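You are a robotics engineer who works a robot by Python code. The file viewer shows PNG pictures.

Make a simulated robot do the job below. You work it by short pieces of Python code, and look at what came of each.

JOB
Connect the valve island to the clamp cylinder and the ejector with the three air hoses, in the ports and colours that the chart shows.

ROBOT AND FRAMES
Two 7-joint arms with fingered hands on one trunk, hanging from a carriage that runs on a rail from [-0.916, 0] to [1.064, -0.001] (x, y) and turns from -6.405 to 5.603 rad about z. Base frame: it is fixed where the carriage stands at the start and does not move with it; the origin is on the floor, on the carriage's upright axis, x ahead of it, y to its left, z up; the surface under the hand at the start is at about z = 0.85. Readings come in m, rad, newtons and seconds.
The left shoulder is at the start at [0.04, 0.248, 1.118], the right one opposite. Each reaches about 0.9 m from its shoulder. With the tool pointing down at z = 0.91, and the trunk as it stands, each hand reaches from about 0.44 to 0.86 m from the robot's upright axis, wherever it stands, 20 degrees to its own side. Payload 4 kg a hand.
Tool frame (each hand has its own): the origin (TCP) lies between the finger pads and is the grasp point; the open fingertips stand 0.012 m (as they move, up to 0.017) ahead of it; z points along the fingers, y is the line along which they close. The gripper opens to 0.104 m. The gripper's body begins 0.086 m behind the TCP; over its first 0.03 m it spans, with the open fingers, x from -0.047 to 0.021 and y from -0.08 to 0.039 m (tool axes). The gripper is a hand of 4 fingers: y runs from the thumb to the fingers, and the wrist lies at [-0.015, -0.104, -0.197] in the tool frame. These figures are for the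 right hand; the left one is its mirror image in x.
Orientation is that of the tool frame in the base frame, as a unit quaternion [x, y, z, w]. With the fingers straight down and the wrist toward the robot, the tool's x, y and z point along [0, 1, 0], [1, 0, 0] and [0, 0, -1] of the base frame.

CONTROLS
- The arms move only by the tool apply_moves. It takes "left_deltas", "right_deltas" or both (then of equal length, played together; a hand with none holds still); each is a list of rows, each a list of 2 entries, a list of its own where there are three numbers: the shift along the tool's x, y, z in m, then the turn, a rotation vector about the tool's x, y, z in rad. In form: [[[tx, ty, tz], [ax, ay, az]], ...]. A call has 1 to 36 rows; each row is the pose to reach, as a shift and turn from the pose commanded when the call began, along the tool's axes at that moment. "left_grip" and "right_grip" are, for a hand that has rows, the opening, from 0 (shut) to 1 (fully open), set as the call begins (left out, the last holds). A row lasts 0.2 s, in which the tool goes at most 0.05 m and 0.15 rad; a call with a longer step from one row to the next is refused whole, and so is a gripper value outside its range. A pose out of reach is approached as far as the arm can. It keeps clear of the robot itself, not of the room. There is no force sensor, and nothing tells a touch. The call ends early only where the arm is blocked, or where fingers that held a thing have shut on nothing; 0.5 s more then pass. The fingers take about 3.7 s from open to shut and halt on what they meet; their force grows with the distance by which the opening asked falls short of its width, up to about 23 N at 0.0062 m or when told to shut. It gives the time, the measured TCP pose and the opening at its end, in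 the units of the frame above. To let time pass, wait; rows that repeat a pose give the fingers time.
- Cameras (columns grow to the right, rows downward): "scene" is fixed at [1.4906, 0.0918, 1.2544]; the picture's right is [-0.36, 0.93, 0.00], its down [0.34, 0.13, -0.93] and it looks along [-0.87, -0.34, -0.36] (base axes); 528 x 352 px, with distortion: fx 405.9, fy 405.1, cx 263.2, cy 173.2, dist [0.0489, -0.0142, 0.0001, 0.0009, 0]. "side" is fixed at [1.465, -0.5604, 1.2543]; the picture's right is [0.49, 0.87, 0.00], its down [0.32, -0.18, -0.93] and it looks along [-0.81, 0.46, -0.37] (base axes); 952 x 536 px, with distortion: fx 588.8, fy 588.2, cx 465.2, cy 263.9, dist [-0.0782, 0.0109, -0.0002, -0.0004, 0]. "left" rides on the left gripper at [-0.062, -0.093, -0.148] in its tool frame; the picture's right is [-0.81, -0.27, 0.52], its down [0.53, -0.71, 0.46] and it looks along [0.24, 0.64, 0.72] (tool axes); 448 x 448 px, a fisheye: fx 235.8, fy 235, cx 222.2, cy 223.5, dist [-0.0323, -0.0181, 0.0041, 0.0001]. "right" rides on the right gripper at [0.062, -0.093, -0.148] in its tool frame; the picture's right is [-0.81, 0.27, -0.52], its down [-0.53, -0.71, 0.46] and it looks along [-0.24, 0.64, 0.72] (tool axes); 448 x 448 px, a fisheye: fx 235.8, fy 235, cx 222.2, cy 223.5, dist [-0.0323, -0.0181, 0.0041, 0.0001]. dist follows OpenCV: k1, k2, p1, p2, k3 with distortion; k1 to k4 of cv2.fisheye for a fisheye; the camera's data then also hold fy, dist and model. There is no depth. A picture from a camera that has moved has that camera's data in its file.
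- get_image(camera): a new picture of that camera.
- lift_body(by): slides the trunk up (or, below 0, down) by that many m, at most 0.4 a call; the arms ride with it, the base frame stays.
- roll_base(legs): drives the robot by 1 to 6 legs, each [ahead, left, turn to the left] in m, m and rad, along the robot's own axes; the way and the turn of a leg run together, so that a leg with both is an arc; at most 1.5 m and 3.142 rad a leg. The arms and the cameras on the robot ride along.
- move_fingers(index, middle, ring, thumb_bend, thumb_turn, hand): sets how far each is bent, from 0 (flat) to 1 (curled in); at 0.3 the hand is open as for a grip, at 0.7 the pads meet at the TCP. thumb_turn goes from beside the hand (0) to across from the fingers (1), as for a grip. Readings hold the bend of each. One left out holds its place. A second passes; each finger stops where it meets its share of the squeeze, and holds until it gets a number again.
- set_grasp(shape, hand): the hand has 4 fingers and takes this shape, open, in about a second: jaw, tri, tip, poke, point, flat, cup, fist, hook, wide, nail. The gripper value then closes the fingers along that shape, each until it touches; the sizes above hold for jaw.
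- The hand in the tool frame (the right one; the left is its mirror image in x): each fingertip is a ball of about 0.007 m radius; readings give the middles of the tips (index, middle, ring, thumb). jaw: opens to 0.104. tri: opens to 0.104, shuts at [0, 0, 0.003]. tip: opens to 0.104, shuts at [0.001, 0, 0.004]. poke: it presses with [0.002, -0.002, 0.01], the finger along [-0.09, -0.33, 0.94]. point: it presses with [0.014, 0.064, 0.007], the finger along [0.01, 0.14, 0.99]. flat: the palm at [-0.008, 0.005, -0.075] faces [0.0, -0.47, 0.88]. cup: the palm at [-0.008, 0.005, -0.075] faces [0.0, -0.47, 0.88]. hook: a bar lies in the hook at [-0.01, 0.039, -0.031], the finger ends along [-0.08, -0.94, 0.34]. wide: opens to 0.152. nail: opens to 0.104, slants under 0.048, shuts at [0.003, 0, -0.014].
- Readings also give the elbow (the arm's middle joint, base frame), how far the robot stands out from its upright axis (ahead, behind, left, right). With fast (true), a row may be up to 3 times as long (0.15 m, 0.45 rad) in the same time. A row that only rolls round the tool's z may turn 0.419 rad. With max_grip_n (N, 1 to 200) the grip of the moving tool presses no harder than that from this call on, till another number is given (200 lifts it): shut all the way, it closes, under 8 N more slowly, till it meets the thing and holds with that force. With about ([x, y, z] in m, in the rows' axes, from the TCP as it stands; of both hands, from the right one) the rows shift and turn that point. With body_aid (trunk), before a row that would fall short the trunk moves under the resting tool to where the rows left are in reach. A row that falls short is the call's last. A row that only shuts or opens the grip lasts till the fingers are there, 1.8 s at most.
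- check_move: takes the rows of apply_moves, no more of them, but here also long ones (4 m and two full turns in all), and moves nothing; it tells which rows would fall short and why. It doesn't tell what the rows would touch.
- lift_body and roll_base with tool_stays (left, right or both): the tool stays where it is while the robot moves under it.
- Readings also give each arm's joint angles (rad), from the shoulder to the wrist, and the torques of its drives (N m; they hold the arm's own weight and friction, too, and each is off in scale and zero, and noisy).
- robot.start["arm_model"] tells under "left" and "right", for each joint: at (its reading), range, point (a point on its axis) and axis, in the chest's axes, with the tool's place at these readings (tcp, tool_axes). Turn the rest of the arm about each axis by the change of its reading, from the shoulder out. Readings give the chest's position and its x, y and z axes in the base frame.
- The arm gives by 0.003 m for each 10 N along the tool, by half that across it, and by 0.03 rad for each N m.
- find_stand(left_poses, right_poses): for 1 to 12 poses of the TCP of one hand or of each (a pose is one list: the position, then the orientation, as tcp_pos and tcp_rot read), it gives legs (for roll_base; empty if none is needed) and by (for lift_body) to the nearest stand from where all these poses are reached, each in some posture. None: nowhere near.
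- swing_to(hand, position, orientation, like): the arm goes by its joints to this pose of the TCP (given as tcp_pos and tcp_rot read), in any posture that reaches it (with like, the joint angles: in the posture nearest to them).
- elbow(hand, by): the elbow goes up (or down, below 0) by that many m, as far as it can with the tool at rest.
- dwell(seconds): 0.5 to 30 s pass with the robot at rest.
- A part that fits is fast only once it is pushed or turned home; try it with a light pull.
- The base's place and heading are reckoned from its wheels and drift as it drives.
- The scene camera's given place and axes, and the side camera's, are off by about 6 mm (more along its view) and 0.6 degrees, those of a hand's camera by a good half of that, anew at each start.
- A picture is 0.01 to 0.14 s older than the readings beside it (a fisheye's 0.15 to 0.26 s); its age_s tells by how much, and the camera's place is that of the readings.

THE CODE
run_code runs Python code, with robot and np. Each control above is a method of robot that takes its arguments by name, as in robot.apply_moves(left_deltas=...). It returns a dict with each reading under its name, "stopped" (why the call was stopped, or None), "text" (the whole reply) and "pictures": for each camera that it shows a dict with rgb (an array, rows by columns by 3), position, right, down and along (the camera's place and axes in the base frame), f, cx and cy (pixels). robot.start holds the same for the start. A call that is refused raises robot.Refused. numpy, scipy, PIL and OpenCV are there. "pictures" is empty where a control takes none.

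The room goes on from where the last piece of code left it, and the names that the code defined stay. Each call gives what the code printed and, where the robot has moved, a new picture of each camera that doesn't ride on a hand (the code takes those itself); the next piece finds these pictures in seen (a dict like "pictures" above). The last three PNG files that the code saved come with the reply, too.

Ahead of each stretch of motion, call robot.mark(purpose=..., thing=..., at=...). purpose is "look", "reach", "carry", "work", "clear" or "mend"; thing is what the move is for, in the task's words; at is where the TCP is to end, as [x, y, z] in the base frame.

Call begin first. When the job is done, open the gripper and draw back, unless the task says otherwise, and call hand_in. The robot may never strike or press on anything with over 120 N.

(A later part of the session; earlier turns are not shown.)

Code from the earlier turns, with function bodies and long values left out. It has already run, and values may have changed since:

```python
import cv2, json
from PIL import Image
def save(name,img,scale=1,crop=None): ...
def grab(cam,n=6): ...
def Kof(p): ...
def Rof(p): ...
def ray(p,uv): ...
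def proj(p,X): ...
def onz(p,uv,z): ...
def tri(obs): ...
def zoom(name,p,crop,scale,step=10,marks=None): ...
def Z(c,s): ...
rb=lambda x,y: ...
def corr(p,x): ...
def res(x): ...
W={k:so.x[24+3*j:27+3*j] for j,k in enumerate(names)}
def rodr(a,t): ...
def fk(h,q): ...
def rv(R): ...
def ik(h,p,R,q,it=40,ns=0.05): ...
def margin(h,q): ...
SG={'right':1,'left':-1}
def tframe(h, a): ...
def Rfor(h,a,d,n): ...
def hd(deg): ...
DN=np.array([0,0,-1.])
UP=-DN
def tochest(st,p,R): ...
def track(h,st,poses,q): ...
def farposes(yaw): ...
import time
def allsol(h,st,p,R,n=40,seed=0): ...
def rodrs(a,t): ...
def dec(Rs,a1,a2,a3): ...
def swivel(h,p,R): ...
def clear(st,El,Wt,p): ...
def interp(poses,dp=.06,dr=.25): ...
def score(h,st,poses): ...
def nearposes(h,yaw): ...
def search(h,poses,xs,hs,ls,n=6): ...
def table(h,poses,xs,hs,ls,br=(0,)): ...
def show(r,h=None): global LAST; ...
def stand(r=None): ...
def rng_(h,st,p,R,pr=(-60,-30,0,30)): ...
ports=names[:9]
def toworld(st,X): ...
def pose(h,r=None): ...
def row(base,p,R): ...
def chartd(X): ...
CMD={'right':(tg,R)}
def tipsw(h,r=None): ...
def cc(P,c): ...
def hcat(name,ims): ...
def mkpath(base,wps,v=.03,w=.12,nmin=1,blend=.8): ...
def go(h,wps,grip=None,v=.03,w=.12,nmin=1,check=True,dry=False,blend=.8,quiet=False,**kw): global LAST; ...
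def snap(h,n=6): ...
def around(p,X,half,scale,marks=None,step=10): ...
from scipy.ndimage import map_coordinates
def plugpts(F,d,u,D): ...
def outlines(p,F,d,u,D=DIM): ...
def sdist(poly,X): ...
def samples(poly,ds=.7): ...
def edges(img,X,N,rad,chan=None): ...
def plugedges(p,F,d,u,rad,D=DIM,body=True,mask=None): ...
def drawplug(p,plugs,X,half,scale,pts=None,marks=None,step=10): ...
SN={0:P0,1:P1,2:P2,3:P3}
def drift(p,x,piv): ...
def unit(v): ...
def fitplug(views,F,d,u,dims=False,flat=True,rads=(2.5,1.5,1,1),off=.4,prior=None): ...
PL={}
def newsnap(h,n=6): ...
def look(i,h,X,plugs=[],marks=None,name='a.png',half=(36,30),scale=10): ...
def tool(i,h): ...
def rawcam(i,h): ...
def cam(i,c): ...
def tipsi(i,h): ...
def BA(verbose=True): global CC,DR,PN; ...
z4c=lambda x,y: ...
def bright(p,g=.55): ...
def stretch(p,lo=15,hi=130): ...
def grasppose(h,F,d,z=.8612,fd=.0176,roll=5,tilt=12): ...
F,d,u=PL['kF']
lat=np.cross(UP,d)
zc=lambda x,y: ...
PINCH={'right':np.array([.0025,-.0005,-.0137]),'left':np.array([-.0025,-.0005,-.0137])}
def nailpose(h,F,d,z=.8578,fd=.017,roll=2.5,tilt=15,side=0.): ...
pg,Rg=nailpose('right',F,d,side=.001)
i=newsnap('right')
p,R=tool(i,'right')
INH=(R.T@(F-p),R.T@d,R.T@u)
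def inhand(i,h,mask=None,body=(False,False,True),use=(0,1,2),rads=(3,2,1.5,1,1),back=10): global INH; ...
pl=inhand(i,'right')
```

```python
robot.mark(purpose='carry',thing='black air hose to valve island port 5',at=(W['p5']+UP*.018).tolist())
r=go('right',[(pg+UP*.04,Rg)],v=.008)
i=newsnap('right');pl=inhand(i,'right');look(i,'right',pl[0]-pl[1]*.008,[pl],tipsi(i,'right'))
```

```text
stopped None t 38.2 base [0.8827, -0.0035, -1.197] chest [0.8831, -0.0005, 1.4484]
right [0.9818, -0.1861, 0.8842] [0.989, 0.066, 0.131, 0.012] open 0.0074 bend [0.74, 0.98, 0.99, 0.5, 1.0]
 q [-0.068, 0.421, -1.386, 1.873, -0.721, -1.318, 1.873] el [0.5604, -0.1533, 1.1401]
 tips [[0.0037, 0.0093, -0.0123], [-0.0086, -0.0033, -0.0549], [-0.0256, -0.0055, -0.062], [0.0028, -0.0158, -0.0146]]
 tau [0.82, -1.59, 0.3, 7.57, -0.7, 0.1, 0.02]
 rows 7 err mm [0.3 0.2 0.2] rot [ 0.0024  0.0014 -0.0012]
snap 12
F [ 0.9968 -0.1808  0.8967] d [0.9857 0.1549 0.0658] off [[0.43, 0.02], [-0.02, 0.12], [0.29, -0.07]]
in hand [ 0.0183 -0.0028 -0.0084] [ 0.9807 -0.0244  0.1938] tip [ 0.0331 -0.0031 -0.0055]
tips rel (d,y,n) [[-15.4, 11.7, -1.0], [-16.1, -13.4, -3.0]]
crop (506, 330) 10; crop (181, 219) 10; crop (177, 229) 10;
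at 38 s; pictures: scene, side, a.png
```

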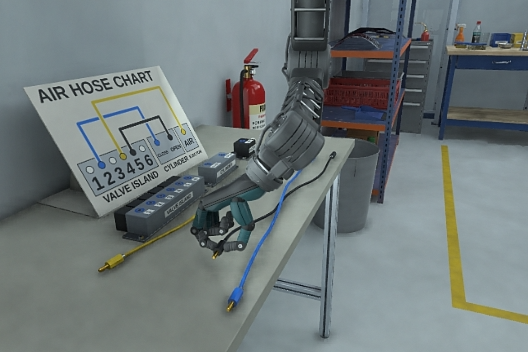

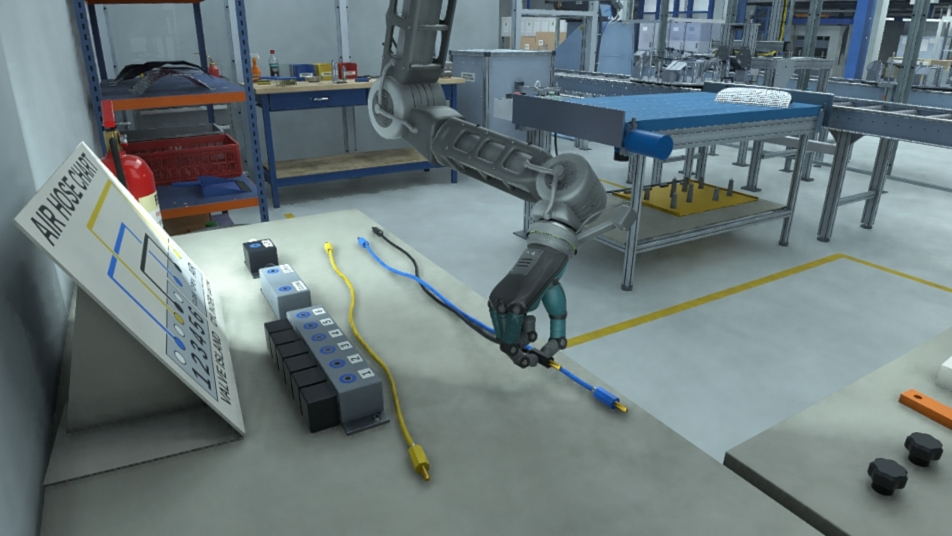

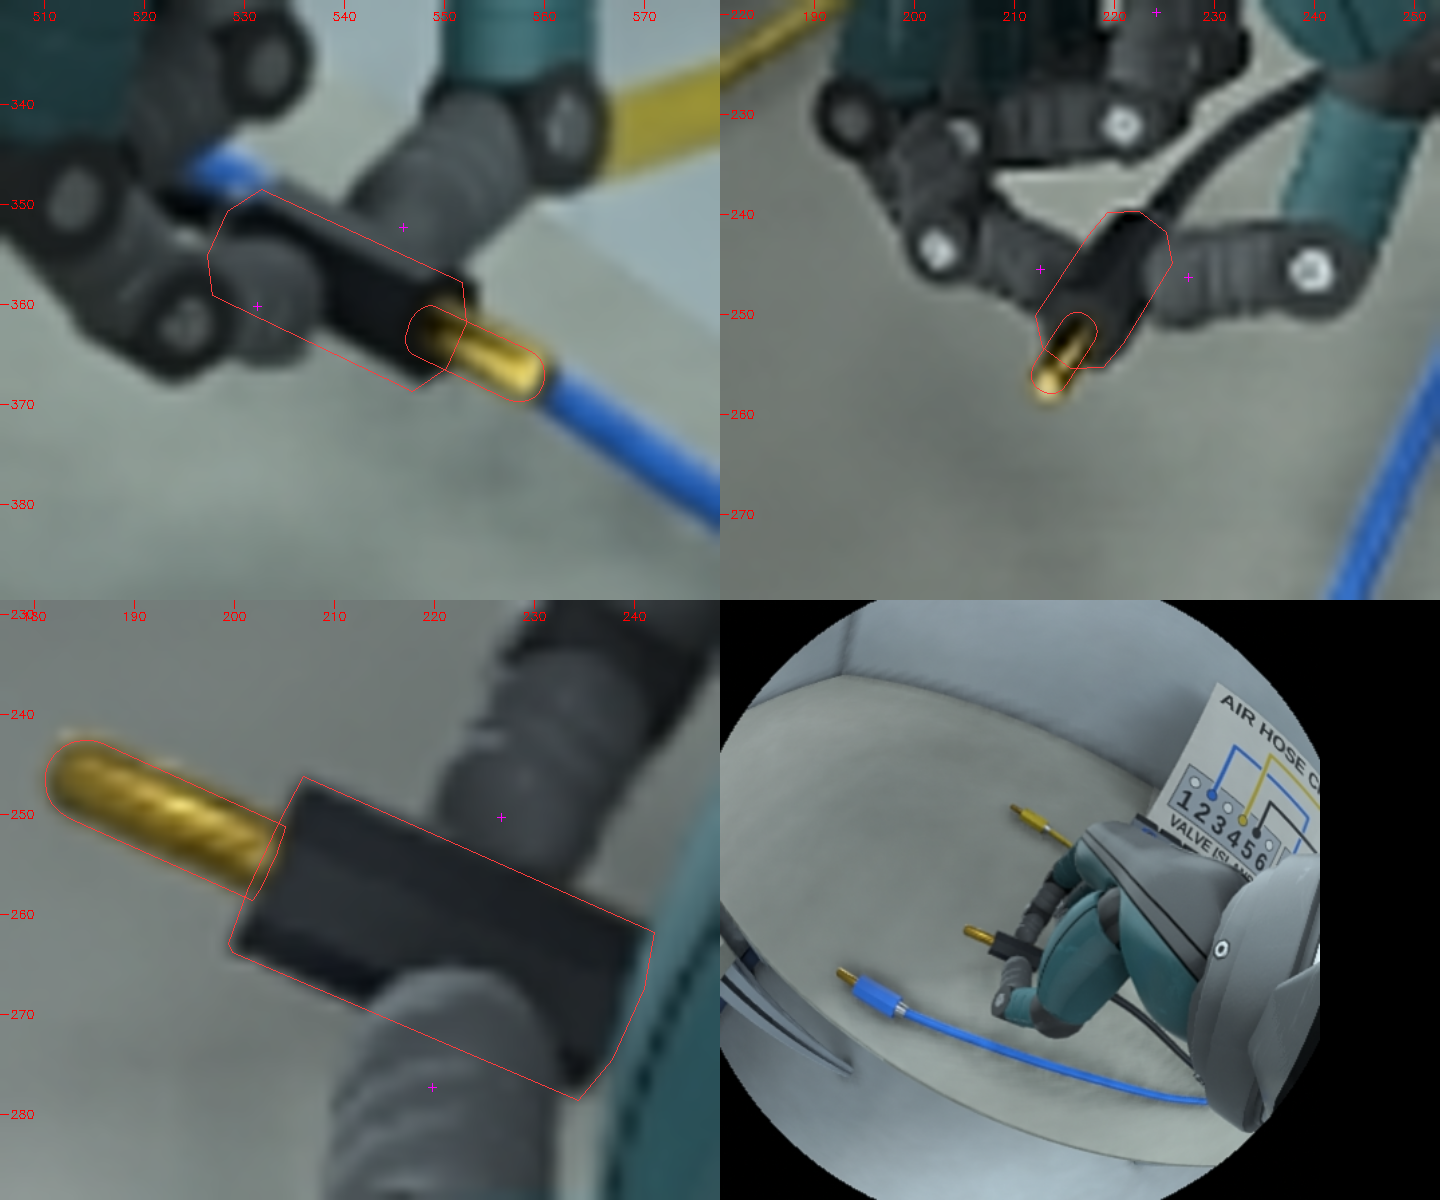

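```python
def inspose(h,port,gap,yaw,inh=None,d=DN):
    Fh,dh,_=inh or INH;nh=unit(np.array([0,0,1.])-dh*dh[2]);n=unit(hd(yaw)-d*(d@hd(yaw)))
    R=np.array([d,np.cross(n,d),n]).T@np.array([dh,np.cross(nh,dh),nh])
    return port+UP*gap-d*.018-R@Fh,R
def mid(A,B,f,dp=(0,0,0)): return A[0]+(B[0]-A[0])*f+dp,A[1]@cv2.Rodrigues(rv(A[1].T@B[1])*f)[0]
INH=(np.array([.0185,-.0032,-.009]),unit([.975,-.015,.22]),INH[2])
T=inspose('right',W['p5'],.04,-125);print(T[0])
r=go('right',[mid(CMD['right'],T,.45,(0,0,.035)),T],v=.025,w=.1)
i=newsnap('right');p,R=tool(i,'right');pl=(p+R@INH[0],R@INH[1],R@INH[2]);look(i,'right',pl[0]-UP*.02,[pl],[W[k] for k in ports],half=(60,50),scale=6)
```

```text
[ 0.7616 -0.4028  0.9699]
stopped None t 42.6 base [0.8827, -0.0035, -1.197] chest [0.8832, -0.0005, 1.4482]
right [0.7628, -0.4038, 0.9693] [0.695, 0.356, -0.552, 0.293] open 0.0066 bend [0.74, 0.97, 0.99, 0.5, 1.0]
 q [0.309, 0.799, -1.662, 1.906, -1.025, -1.726, 0.658] el [0.4966, -0.2728, 1.2127]
 tips [[0.0037, 0.0093, -0.0123], [-0.0087, -0.0019, -0.0535], [-0.0249, -0.006, -0.061], [0.0051, -0.0155, -0.0143]]
 tau [4.68, 3.55, 2.81, 5.64, -0.84, -0.52, 0.05]
 rows 19 err mm [ 1.2 -1.  -0.6] rot [-0.0004  0.0012  0.0016]
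snap 13
crop (247, 249) 6; crop (117, 117) 6; crop (118, 193) 6;
at 43 s; pictures: scene, side, a.png
```

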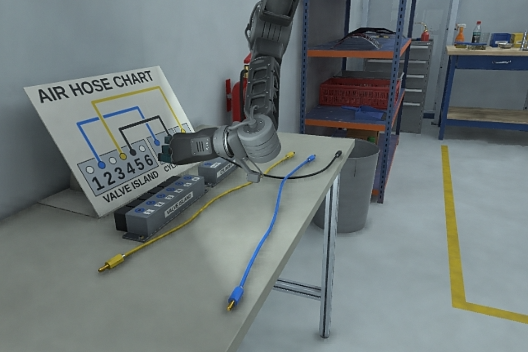

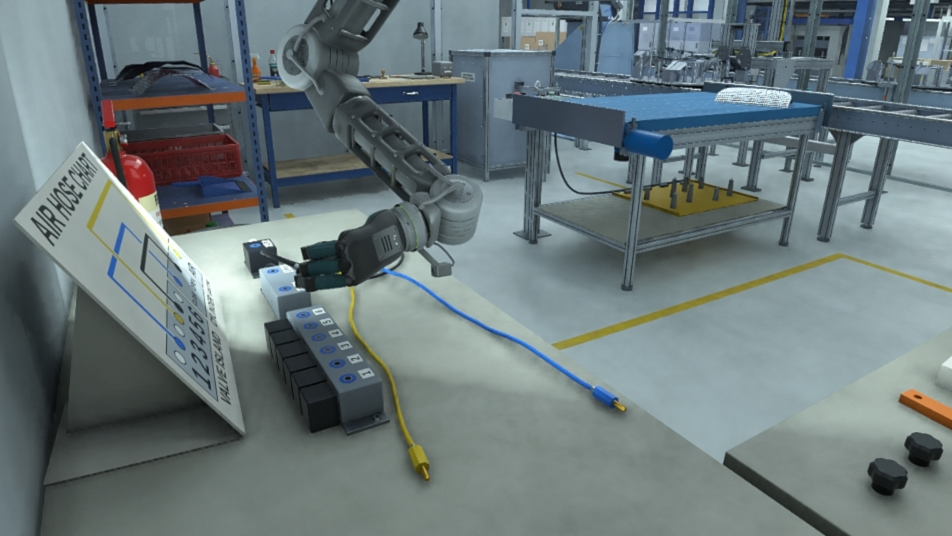

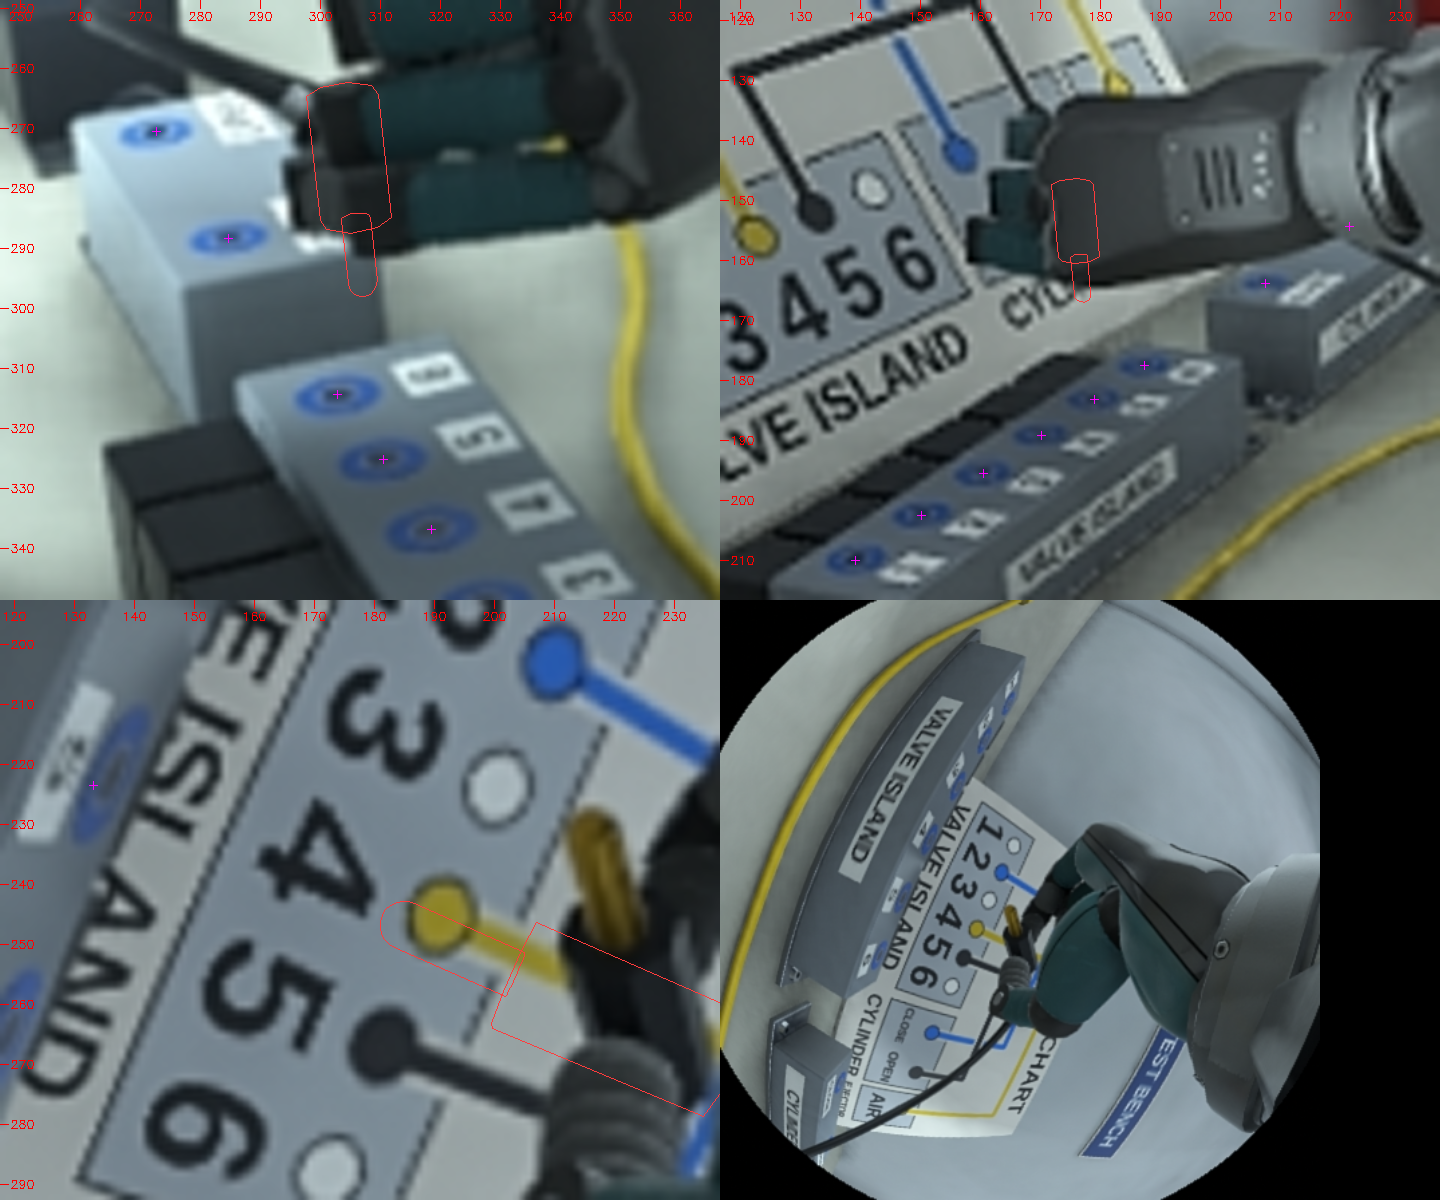

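```python
zoom('a.png',SN[13]['scene'],(140,110,370,230),6,20)
zoom('b.png',SN[13]['side'],(230,180,490,340),5,20)
save('c.png',np.ascontiguousarray(np.rot90(SN[13]['right']['rgb'])),3)
```

```text
at 43 s; pictures: a.png, b.png, c.png
```

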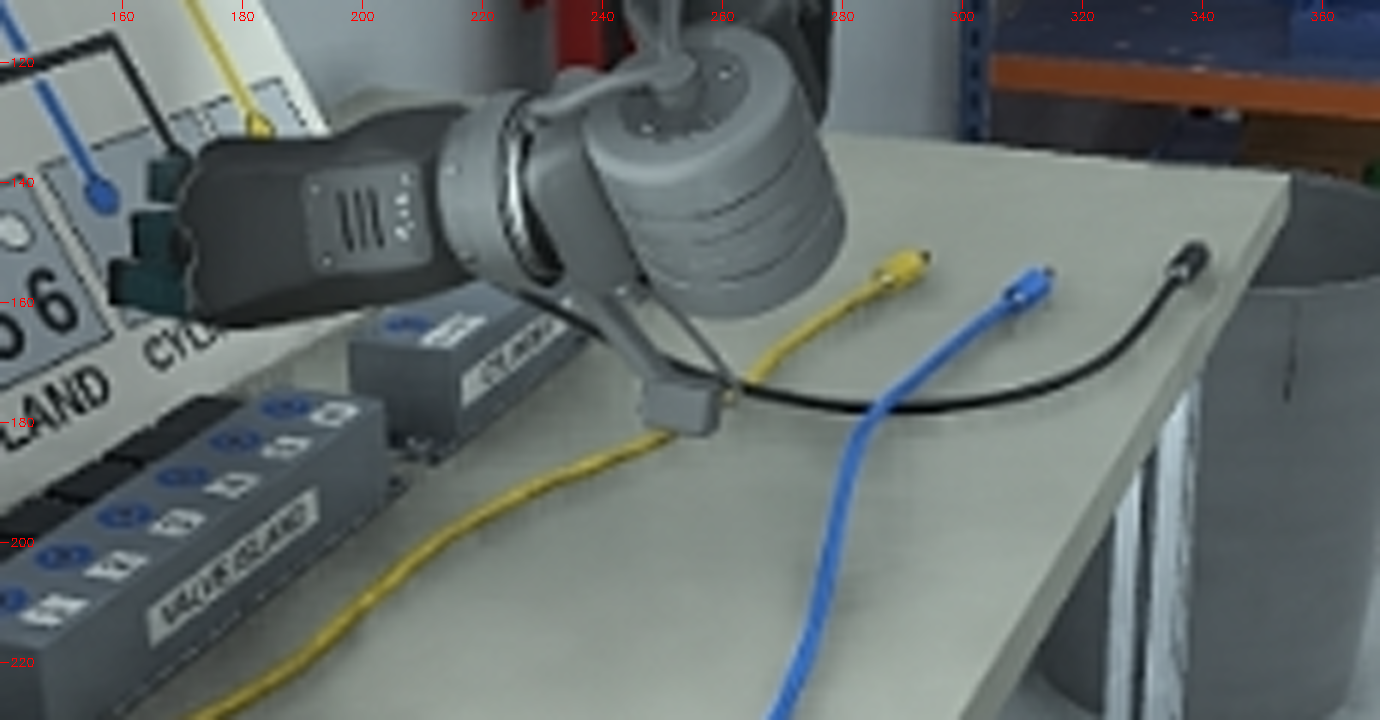

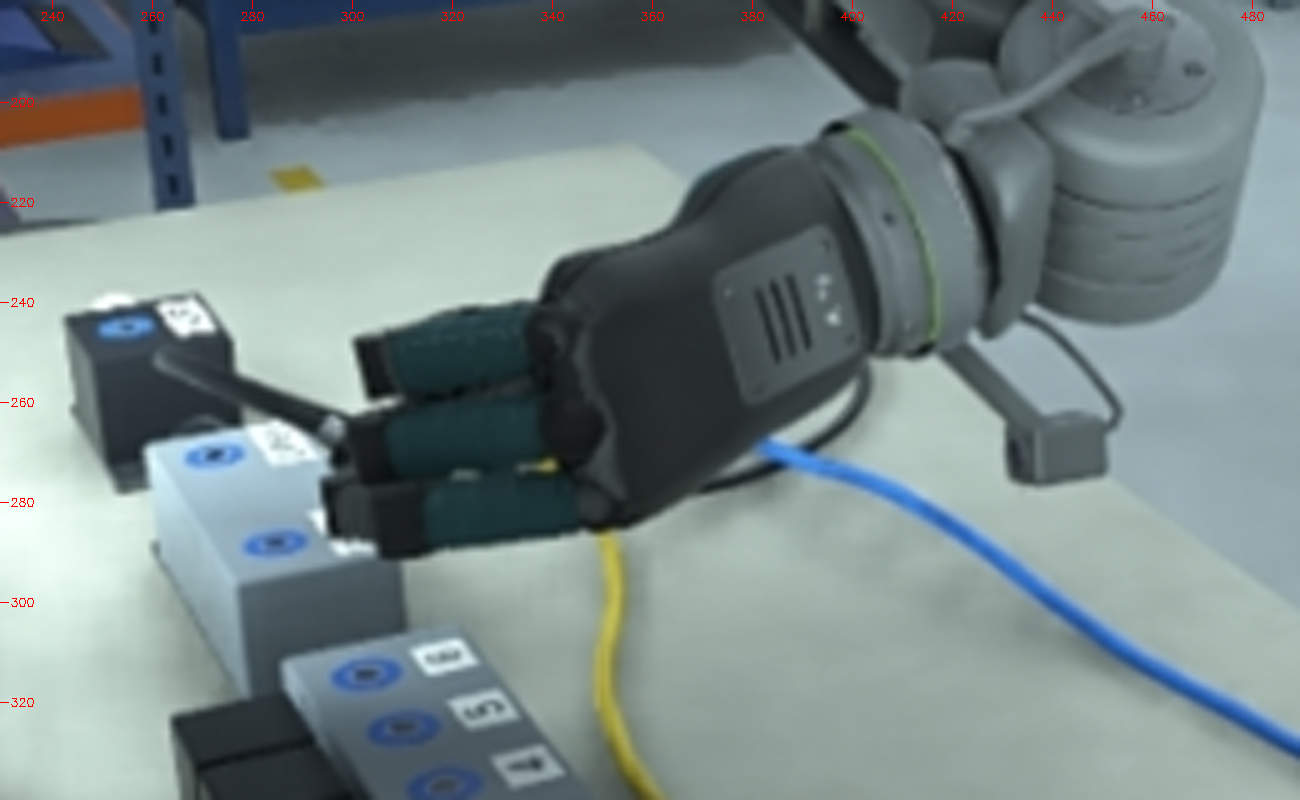

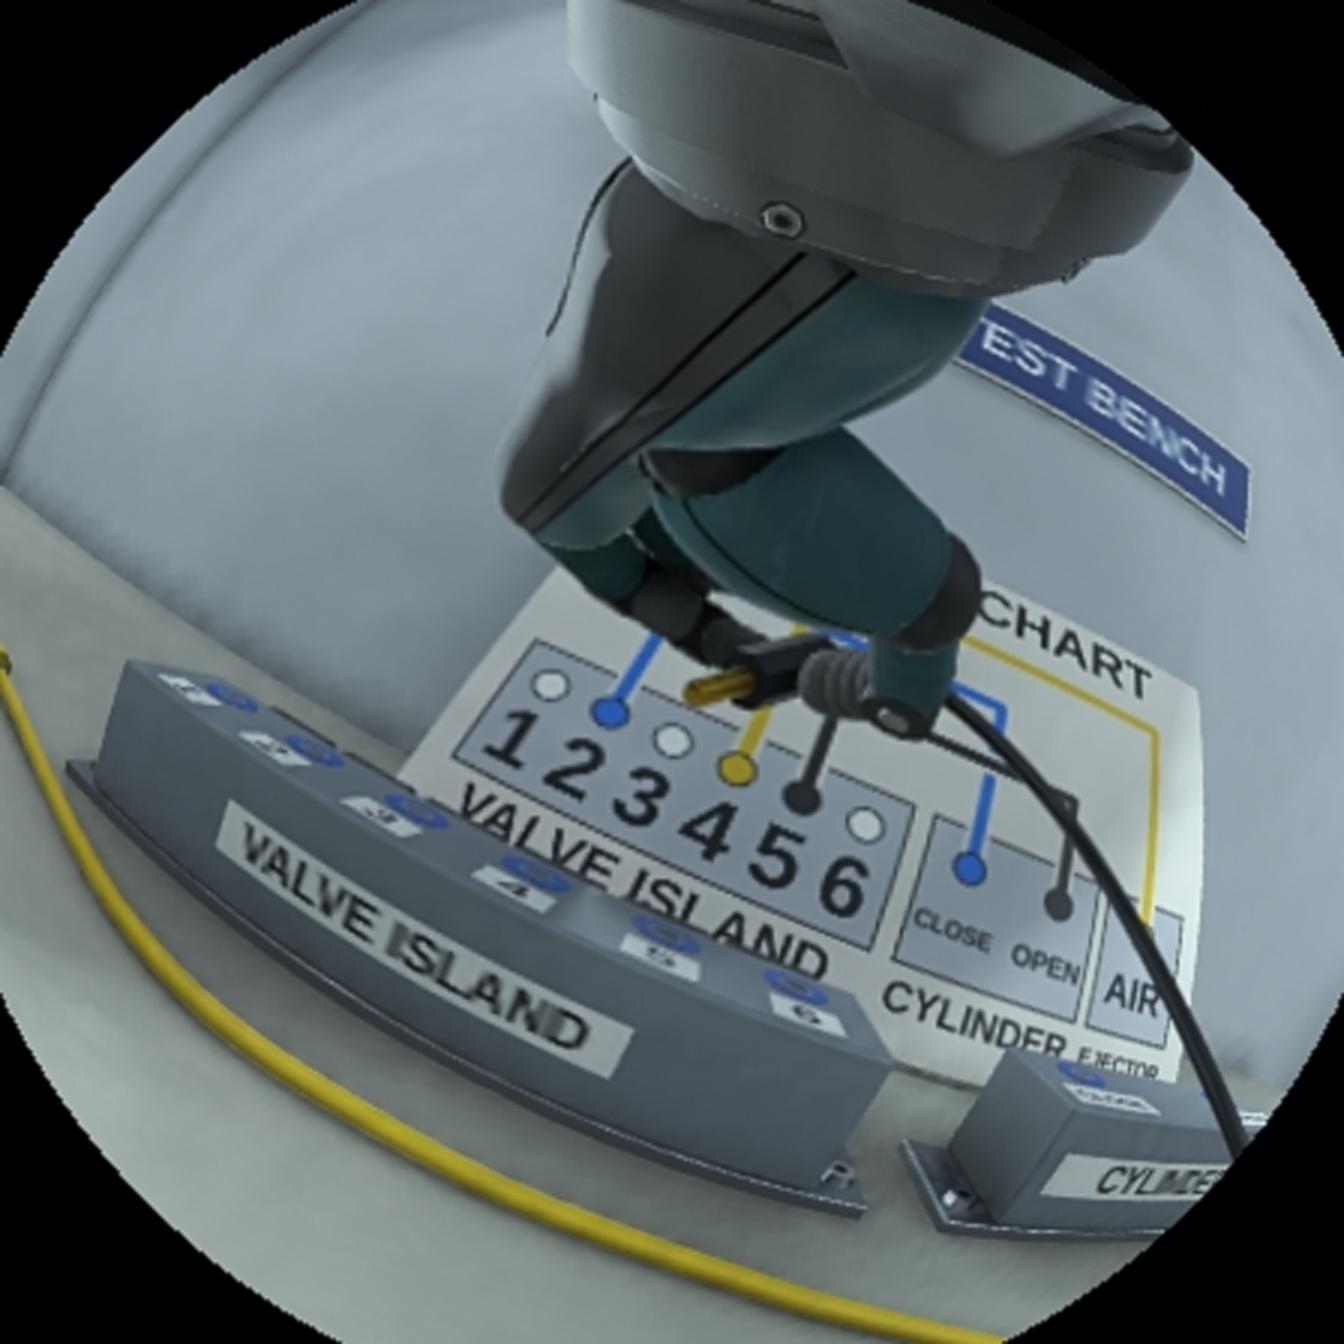

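```python
def ortho(p,z=.853,x=(.2,1.15),y=(-.52,-.03),res=.0007):
    xs=np.arange(x[1],x[0],-res);ys=np.arange(y[0],y[1],res);X,Y=np.meshgrid(xs[::8],ys[::8]);P=np.c_[X.ravel(),Y.ravel(),np.full(X.size,z)]
    uv=proj(p,P);uv[(P-p['position'])@p['along']<.02]=-999;uv=uv.reshape(*X.shape,2)
    gi,gj=np.meshgrid(np.arange(len(ys))/8,np.arange(len(xs))/8,indexing='ij');m=[map_coordinates(uv[...,k],[gi,gj],order=1,mode='nearest').astype(np.float32) for k in (0,1)]
    im=cv2.remap(p['rgb'],m[0],m[1],cv2.INTER_CUBIC)
    for v in np.arange(np.ceil(x[0]*10)/10,x[1],.1): c=int((x[1]-v)/res);im[::4,c:c+1]=(255,0,0);cv2.putText(im,'%.1f'%v,(c+2,12),0,.45,(255,0,0),1)
    for v in np.arange(np.ceil(y[0]*10)/10,y[1],.1): c=int((v-y[0])/res);im[c:c+1,::4]=(255,0,0);cv2.putText(im,'%.1f'%v,(2,c-2),0,.45,(255,0,0),1)
    return im
Image.fromarray(np.vstack([ortho(cam(0,'side')),ortho(cam(13,'scene'))])).save('b.png')
t=np.radians(-55);dh=np.array([np.cos(t),0,np.sin(t)]);INH=(np.array([.004,-.003,-.012])+dh*.015,dh,np.array([np.sin(t),0,-np.cos(t)]))
p,R=tool(13,'right');ch=cam(13,'right');colside=Z((230,180),5)(334,430)
pr=lambda F,d,u:np.r_[(proj(cam(13,'side'),F-d*.0305)[0]-colside)/.7,((R.T@(F-d*.015-p))[1]+.003)/.0007]
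F,d,u,o,D,E=fitplug([(ch,True,lambda X:(X[:,0]<220)&(X[:,1]<264))],p+R@INH[0],R@INH[1],R@INH[2],flat=False,rads=(6,4,3,2,1,1),prior=pr)
INH=(R.T@(F-p),R.T@d,R.T@u);print(F,d,INH,np.degrees(np.arctan2(INH[1][2],INH[1][0])))
n_=unit(np.cross(d,R[:,1]));print(((tipsi(13,'right')-F)@np.array([d,np.cross(n_,d),n_]).T*1e3).round(1))
look(13,'right',F,[(F,d,u)],tipsi(13,'right'))
```

```text
[ 0.7772 -0.3792  0.9616] [ 0.5635  0.6361 -0.5271] (array([ 0.0138, -0.0017, -0.0258]), array([ 0.7019,  0.0872, -0.7069]), array([-0.7095, -0.0013, -0.7047])) -45.202320721704204
[[-15.7  12.4   2.4]
 [  3.8  -0.5 -35.4]
 [ -2.7  -4.1 -52.2]
 [-15.5 -12.5   2. ]]
crop (280, 249) 10; crop (142, 127) 10; crop (184, 218) 10;
at 43 s; pictures: b.png, a.png
```

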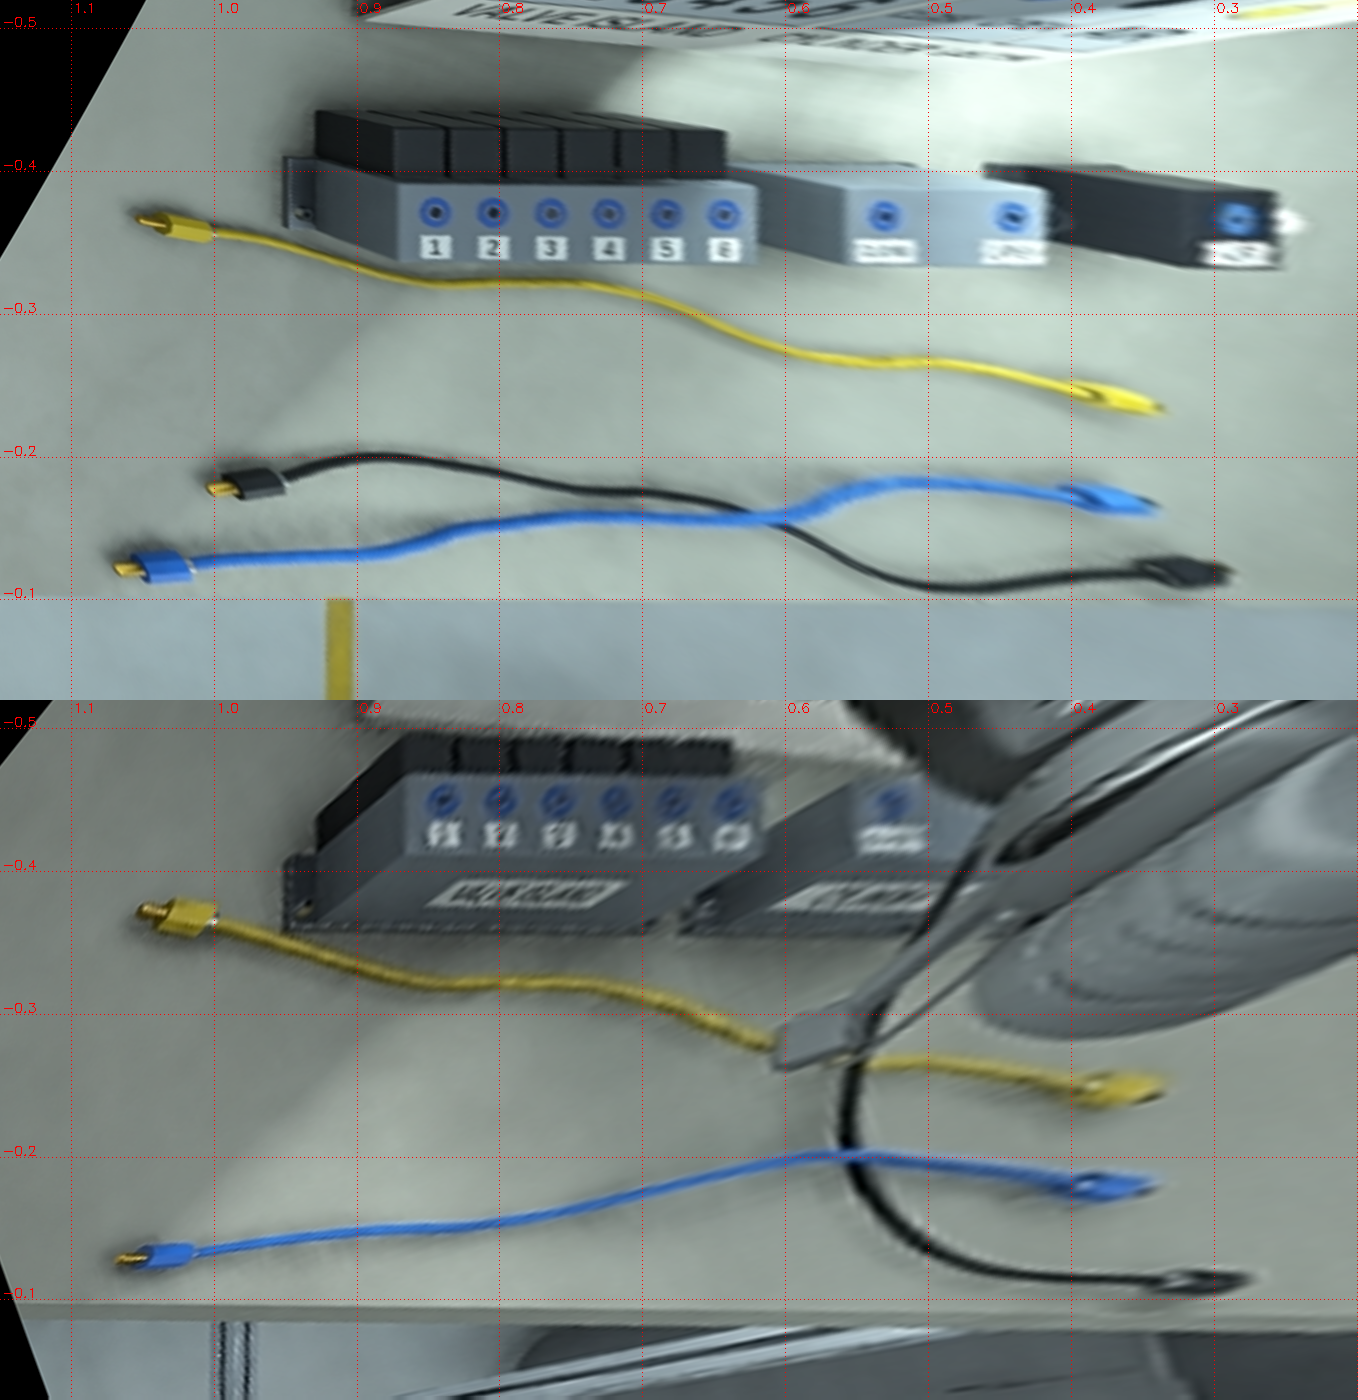

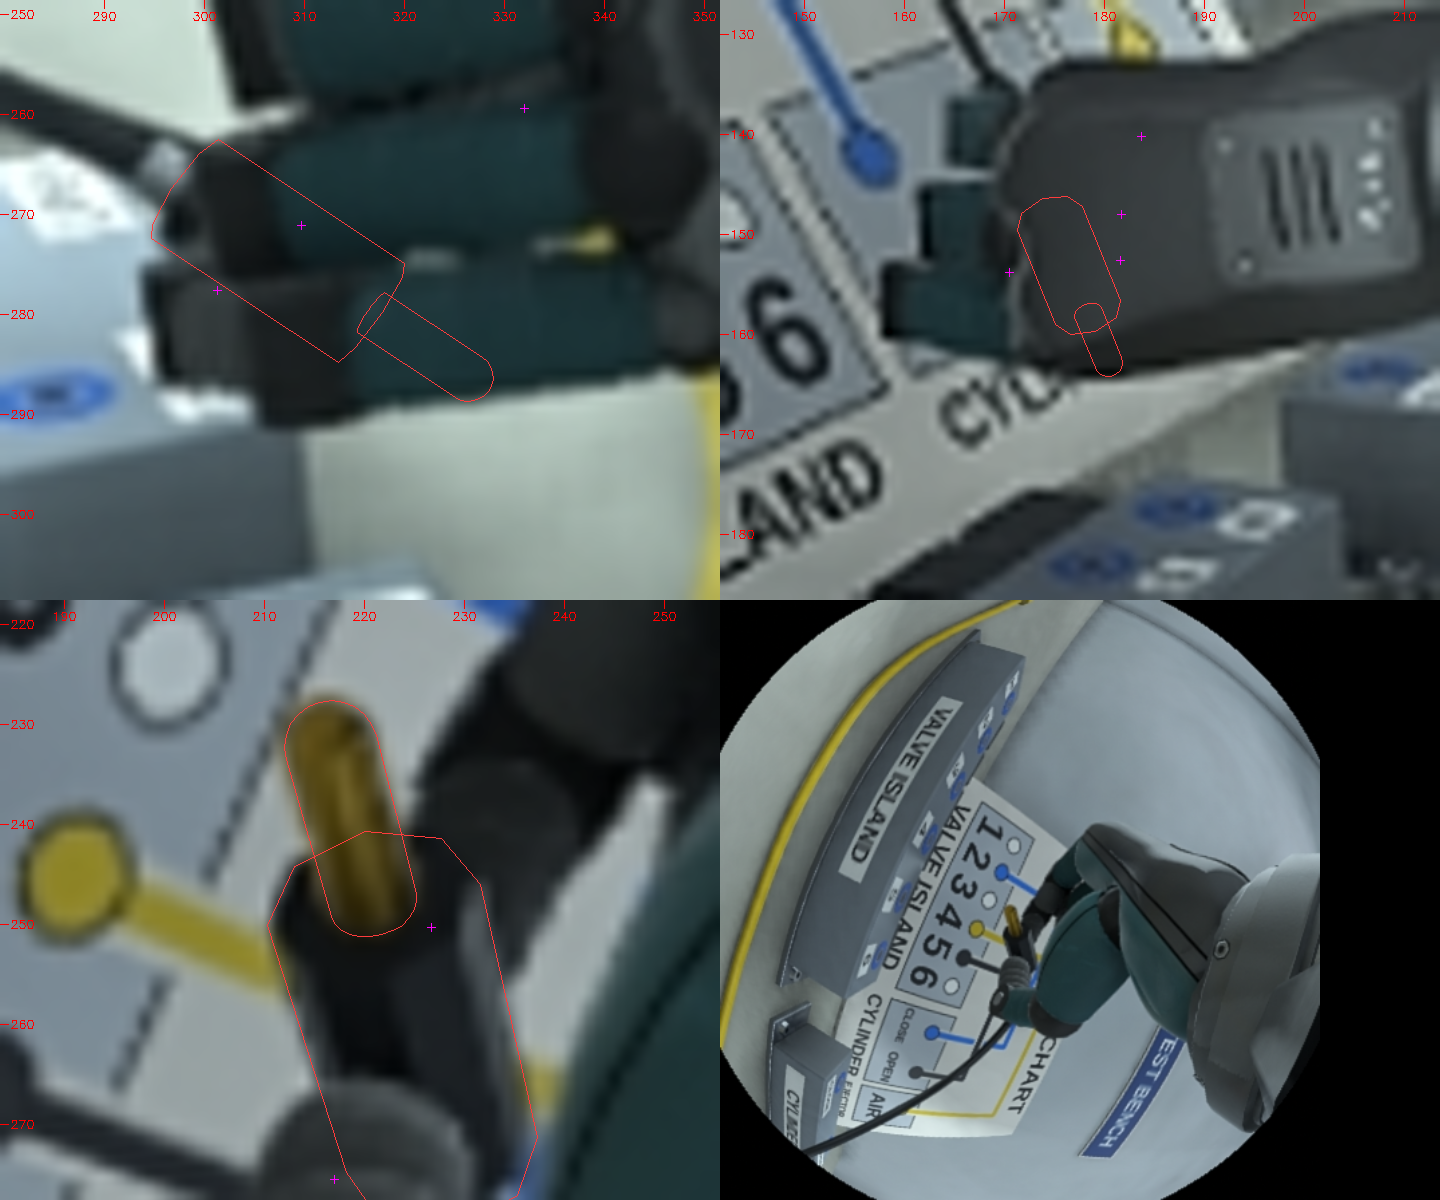

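```python
from scipy.optimize import minimize
from scipy.interpolate import splprep,splev
NSEG=28
def resamp(P,n=NSEG):
    P=np.array(P,float);tck,_=splprep(P.T,s=0,k=3);Q=np.array(splev(np.linspace(0,1,400),tck)).T;S=np.r_[0,np.cumsum(np.linalg.norm(np.diff(Q,axis=0),axis=1))]
    return np.array([np.interp(np.linspace(0,S[-1],n+1),S,Q[:,j]) for j in range(3)]).T,S[-1]
BOX=[((.707,-.41,.8),(.932,-.358,.895)),((.712,-.443,.8),(.928,-.41,.887)),((.532,-.405,.8),(.648,-.355,.895)),((.385,-.405,.8),(.435,-.355,.895))]
class Hose:
    def __init__(s_,P,lg,mu=.5,mp=.3):
        s_.X,s_.L=resamp(P);s_.l=s_.L/NSEG;s_.B=lg**3;s_.mu=mu;s_.m=np.full(NSEG+1,s_.l);s_.m[-2:]+=mp/2;s_.N=s_.m.copy();s_.end=None
    def step(s_,x0,t0,it=400):
        l=s_.l;Xp=s_.X;kc=150.
        def f(v):
            V=v.reshape(-1,3);nv=np.linalg.norm(V,axis=1)[:,None];T=V/nv;X=x0+np.vstack([np.zeros(3),np.cumsum(T,0)*l])
            D=np.diff(T,axis=0);k=s_.B/l;E=.5*k*(D*D).sum()+k*((T[0]-t0)**2).sum();gT=np.zeros_like(T);gT[1:]+=k*D;gT[:-1]-=k*D;gT[0]+=2*k*(T[0]-t0)
            E+=s_.m@(X[:,2]-.85);gX=np.zeros_like(X);gX[:,2]=s_.m;pen=np.maximum(.853-X[:,2],0);E+=.5*kc*pen@pen;gX[:,2]-=kc*pen
            for lo,hi in BOX:
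                dd=np.c_[X-lo,hi-X]+.003;j=dd.argmin(1);pp=np.maximum(dd.min(1),0)
                if pp.any(): E+=.5*40*pp@pp;gX[np.arange(len(X)),j%3]+=40*pp*np.where(j<3,1,-1)
            nC=np.array([.066,.858,.51]);pp=np.maximum(.003-(X-[.907,-.505,.855])@nC,0);E+=20*pp@pp;gX-=40*pp[:,None]*nC
            dx=(X-Xp)[:,:2];sa_=np.sqrt((dx*dx).sum(1)+1e-6);E+=s_.mu*s_.N@sa_;gX[:,:2]+=s_.mu*(s_.N/sa_)[:,None]*dx
            if s_.end is not None:
                e=X[-1]-s_.end[0];E+=100*e@e;gX[-1]+=200*e;e=T[-1]-s_.end[1];E+=k*e@e;gT[-1]+=2*k*e
            gT+=l*np.cumsum(gX[:0:-1],0)[::-1];g=(gT-T*(gT*T).sum(1)[:,None])/nv;f.X=X;f.T=T;f.N=kc*pen
            return E*1e3,g.ravel()*1e3
        X0=Xp+np.outer(np.maximum(1-np.arange(NSEG+1)/10,0),x0-Xp[0]);r_=minimize(f,(np.diff(X0,axis=0)/l).ravel(),jac=True,method='L-BFGS-B',options=dict(maxiter=it,maxcor=30));f(r_.x)
        s_.X=f.X;s_.N=.5*s_.N*(f.N>0)+.5*f.N;return 2*s_.B/l*np.cross(t0,f.T[0])
def plugat(T,inh): return T[0]+T[1]@inh[0],T[1]@inh[1]
def simpath(H,poses,inh,dp=.025,dr=.15):
    out=[]
    for T in interp(poses,dp,dr):
        F,d=plugat(T,inh);M=H.step(F-d*.032,-d);out.append((M@T[1][:,1],np.linalg.norm(M)))
    return np.array(out)
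def drawhose(i,h,Hs,name):
    ims=[]
    for c,cr,sc_ in (('scene',(80,80,380,330),2.6),('side',(210,170,660,500),1.97),(h,(0,0,448,448),1.45)):
        p=cam(i,c);im=cv2.resize(p['rgb'][cr[1]:cr[3],cr[0]:cr[2]],None,fx=sc_,fy=sc_)
        for X,col in zip(Hs,[(255,0,0),(0,255,0),(255,0,255),(0,255,255)]): cv2.polylines(im,[((proj(p,X[(X-p['position'])@p['along']>.02])-cr[:2]+.5)*sc_).astype(np.int32)],False,col,1)
        ims.append(im)
    hcat(name,ims)
K0=[(.965,-.186),(.89,-.2),(.82,-.192),(.75,-.179),(.68,-.173),(.61,-.155),(.55,-.122),(.48,-.11),(.42,-.114),(.354,-.123)]
INH0=(np.array([.0185,-.0032,-.009]),unit([.975,-.015,.22]),None)
Hs=[];t0=time.time()
for lg in (.07,.1,.13,.17):
    H=Hose([(*k,.853) for k in K0],lg);m0=simpath(H,[(pg,Rg),(pg+UP*.04,Rg)],INH0);F13,d13=plugat(tool(13,'right'),INH);F12,d12=plugat(tool(12,'right'),INH0)
    for f_ in np.linspace(0,1,14)[1:]:
        dd=unit(d12*(1-f_)+d13*f_);M=H.step(F12*(1-f_)+F13*f_+UP*.03*np.sin(f_*np.pi)-dd*.032,-dd)
    print(lg,H.L,'lift',m0[-1],'now',M@CMD['right'][1][:,1],np.linalg.norm(M));Hs.append(H)
print(time.time()-t0);drawhose(13,'right',[H.X for H in Hs],'a.png')
```

```text
0.07 0.6282687902455064 lift [0.0046 0.0048] now 0.012695530299642554 0.01651722074679283
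0.1 0.6282687902455064 lift [0.0082 0.0084] now 0.022640768505217065 0.028879527505728936
0.13 0.6282687902455064 lift [0.012 0.013] now 0.03140447662476068 0.04274997963540555
0.17 0.6282687902455064 lift [0.0174 0.0215] now 0.04941832560738896 0.07586469581949354
1.4655156135559082
at 43 s; pictures: none, as the robot has not moved
```

View /workdir/runs/start0/a.png

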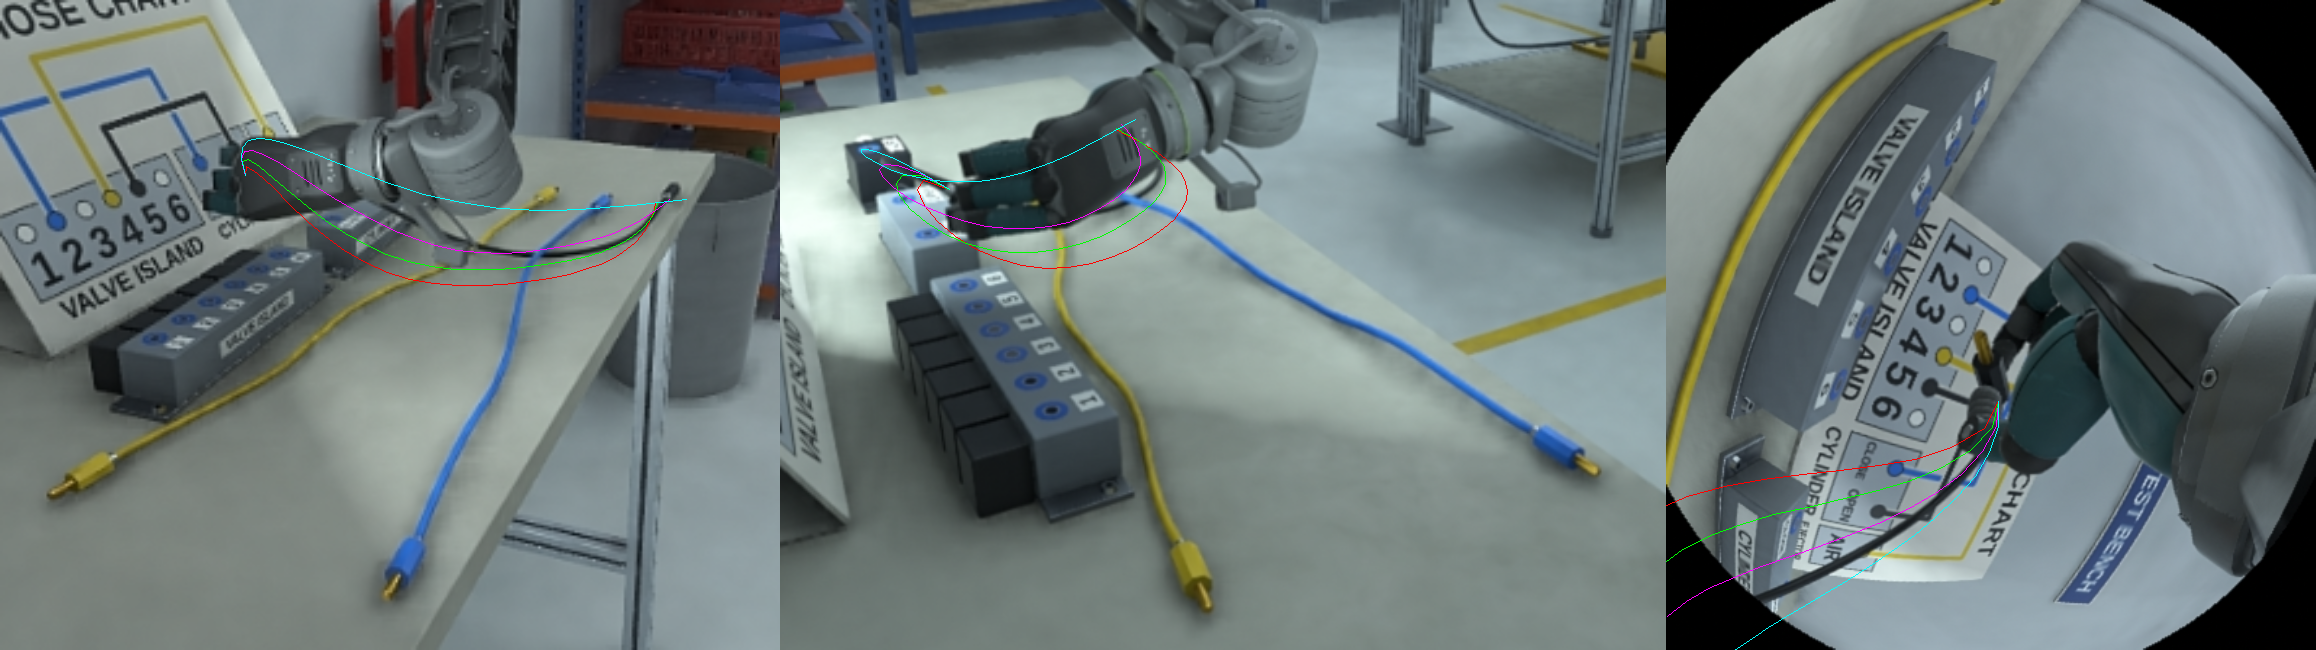

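```python
import copy
def orient(h,inh,th,psi,rho):
    th=np.radians(th);e=np.cos(th)*hd(psi)+np.sin(th)*UP;n=rodr(e,np.radians(rho))@(np.sin(th)*hd(psi)-np.cos(th)*UP);d=-e
    dh=inh[1];nh=unit(np.array([0,0,1.])-dh*dh[2]);return np.array([d,np.cross(n,d),n]).T@np.array([dh,np.cross(nh,dh),nh])
def pinchat(h,c,R): return np.array(c)-R@PINCH[h],R
def mkinh(h,tilt,fd=.016):
    t=np.radians(tilt);dh=np.array([SG[h]*np.cos(t),0,np.sin(t)]);return (np.array([SG[h]*.0035,-.003,-.0125])+dh*fd,dh,np.array([SG[h]*np.sin(t),0,-np.cos(t)]))
H=Hose([(*k,.853) for k in K0],.14);simpath(H,[(pg,Rg),(pg+UP*.04,Rg)],INH0)
for f_ in np.linspace(0,1,14)[1:]:
    dd=unit(d12*(1-f_)+d13*f_);M=H.step(F12*(1-f_)+F13*f_+UP*.03*np.sin(f_*np.pi)-dd*.032,-dd)
print('now',M@CMD['right'][1][:,1],H.X[-1])
inh=mkinh('right',20)
A=pinchat('right',[.84,-.25,.858],orient('right',inh,0,160,2.5));FA,dA=plugat(A,inh)
for f_ in np.linspace(0,1,10)[1:]:
    dd=unit(d13*(1-f_)+dA*f_);M=H.step(F13*(1-f_)+FA*f_+UP*.03*np.sin(f_*np.pi)-dd*.032,-dd)
print(H.X[::4].round(3).tolist());st=stand()
for yaw in (-100,-125):
    T=inspose('right',W['p5'],.02,yaw,inh);T2=inspose('right',W['p5'],-.018,yaw,inh)
    for nm,w in [('geo',mid(A,T,.5,(0,0,.04)))]+[((ps,ro),pinchat('right',[.81,-.32,.945],orient('right',inh,45,ps,ro))) for ps,ro in [(150,20),(150,50),(130,60),(170,50)]]:
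        G=copy.deepcopy(H);m=simpath(G,[A,w,T,T2],inh);print(yaw,nm,(m[:,0]*1e3).round().astype(int).tolist(),m[-1,1].round(3),G.X[-1].round(3),'top',G.X[:,2].max().round(3),score('right',st,[A,w,T])[1][0])
print(G.X[::2].round(3).tolist())
```

```text
now 0.03525539106870119 [ 0.3319 -0.1009  0.8518]
[[0.827, -0.243, 0.857], [0.738, -0.236, 0.854], [0.651, -0.257, 0.853], [0.564, -0.277, 0.853], [0.476, -0.266, 0.853], [0.404, -0.214, 0.853], [0.355, -0.139, 0.853], [0.316, -0.058, 0.852]]
-100 geo [5, 13, 19, 23, 27, 30, 33, 33, 33, 31, 29, 24, 19, 11, 1, -11, -24, -21, -17] 0.049 [ 0.307 -0.066  0.852] top 0.989 125
-100 (150, 20) [5, 16, 22, 28, 35, 39, 43, 43, 43, 42, 41, 38, 33, 28, 20, 11, 0, -12, -25, -22, -19] 0.049 [ 0.306 -0.067  0.852] top 0.988 55
-100 (150, 50) [5, 15, 20, 25, 30, 35, 37, 37, 37, 35, 32, 29, 24, 18, 10, 0, -12, -26, -22, -19] 0.05 [ 0.305 -0.066  0.852] top 0.988 75
-100 (130, 60) [5, 15, 22, 27, 33, 36, 38, 38, 36, 33, 31, 29, 26, 21, 15, 7, -3, -14, -26, -23, -20] 0.05 [ 0.304 -0.067  0.852] top 0.987 50
-100 (170, 50) [5, 14, 20, 24, 28, 32, 33, 33, 31, 28, 24, 19, 11, 2, -11, -25, -22, -18] 0.049 [ 0.306 -0.066  0.852] top 0.988 110
-125 geo [5, 14, 20, 25, 30, 35, 37, 39, 39, 38, 35, 31, 25, 15, 2, 2, 3] 0.049 [ 0.307 -0.066  0.852] top 0.988 115
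-125 (150, 20) [5, 16, 22, 28, 35, 39, 43, 43, 44, 44, 42, 40, 36, 31, 23, 14, 2, 2, 2] 0.049 [ 0.306 -0.066  0.852] top 0.988 55
-125 (150, 50) [5, 15, 20, 25, 30, 35, 37, 37, 37, 36, 34, 31, 27, 21, 13, 2, 2, 2] 0.05 [ 0.306 -0.066  0.852] top 0.988 75
-125 (130, 60) [5, 15, 22, 27, 33, 36, 38, 38, 36, 34, 33, 32, 29, 25, 19, 11, 2, 2, 2] 0.05 [ 0.304 -0.066  0.852] top 0.987 50
-125 (170, 50) [5, 14, 20, 24, 28, 32, 33, 33, 31, 30, 28, 25, 20, 12, 2, 2, 3] 0.049 [ 0.307 -0.065  0.852] top 0.988 110
[[0.767, -0.391, 0.928], [0.752, -0.381, 0.968], [0.718, -0.36, 0.987], [0.68, -0.336, 0.984], [0.646, -0.314, 0.967], [0.613, -0.293, 0.943], [0.582, -0.273, 0.918], [0.551, -0.251, 0.895], [0.518, -0.228, 0.876], [0.483, -0.203, 0.862], [0.447, -0.177, 0.855], [0.411, -0.15, 0.853], [0.376, -0.122, 0.853], [0.341, -0.094, 0.853], [0.307, -0.065, 0.852]]
at 43 s; pictures: none, as the robot has not moved
```

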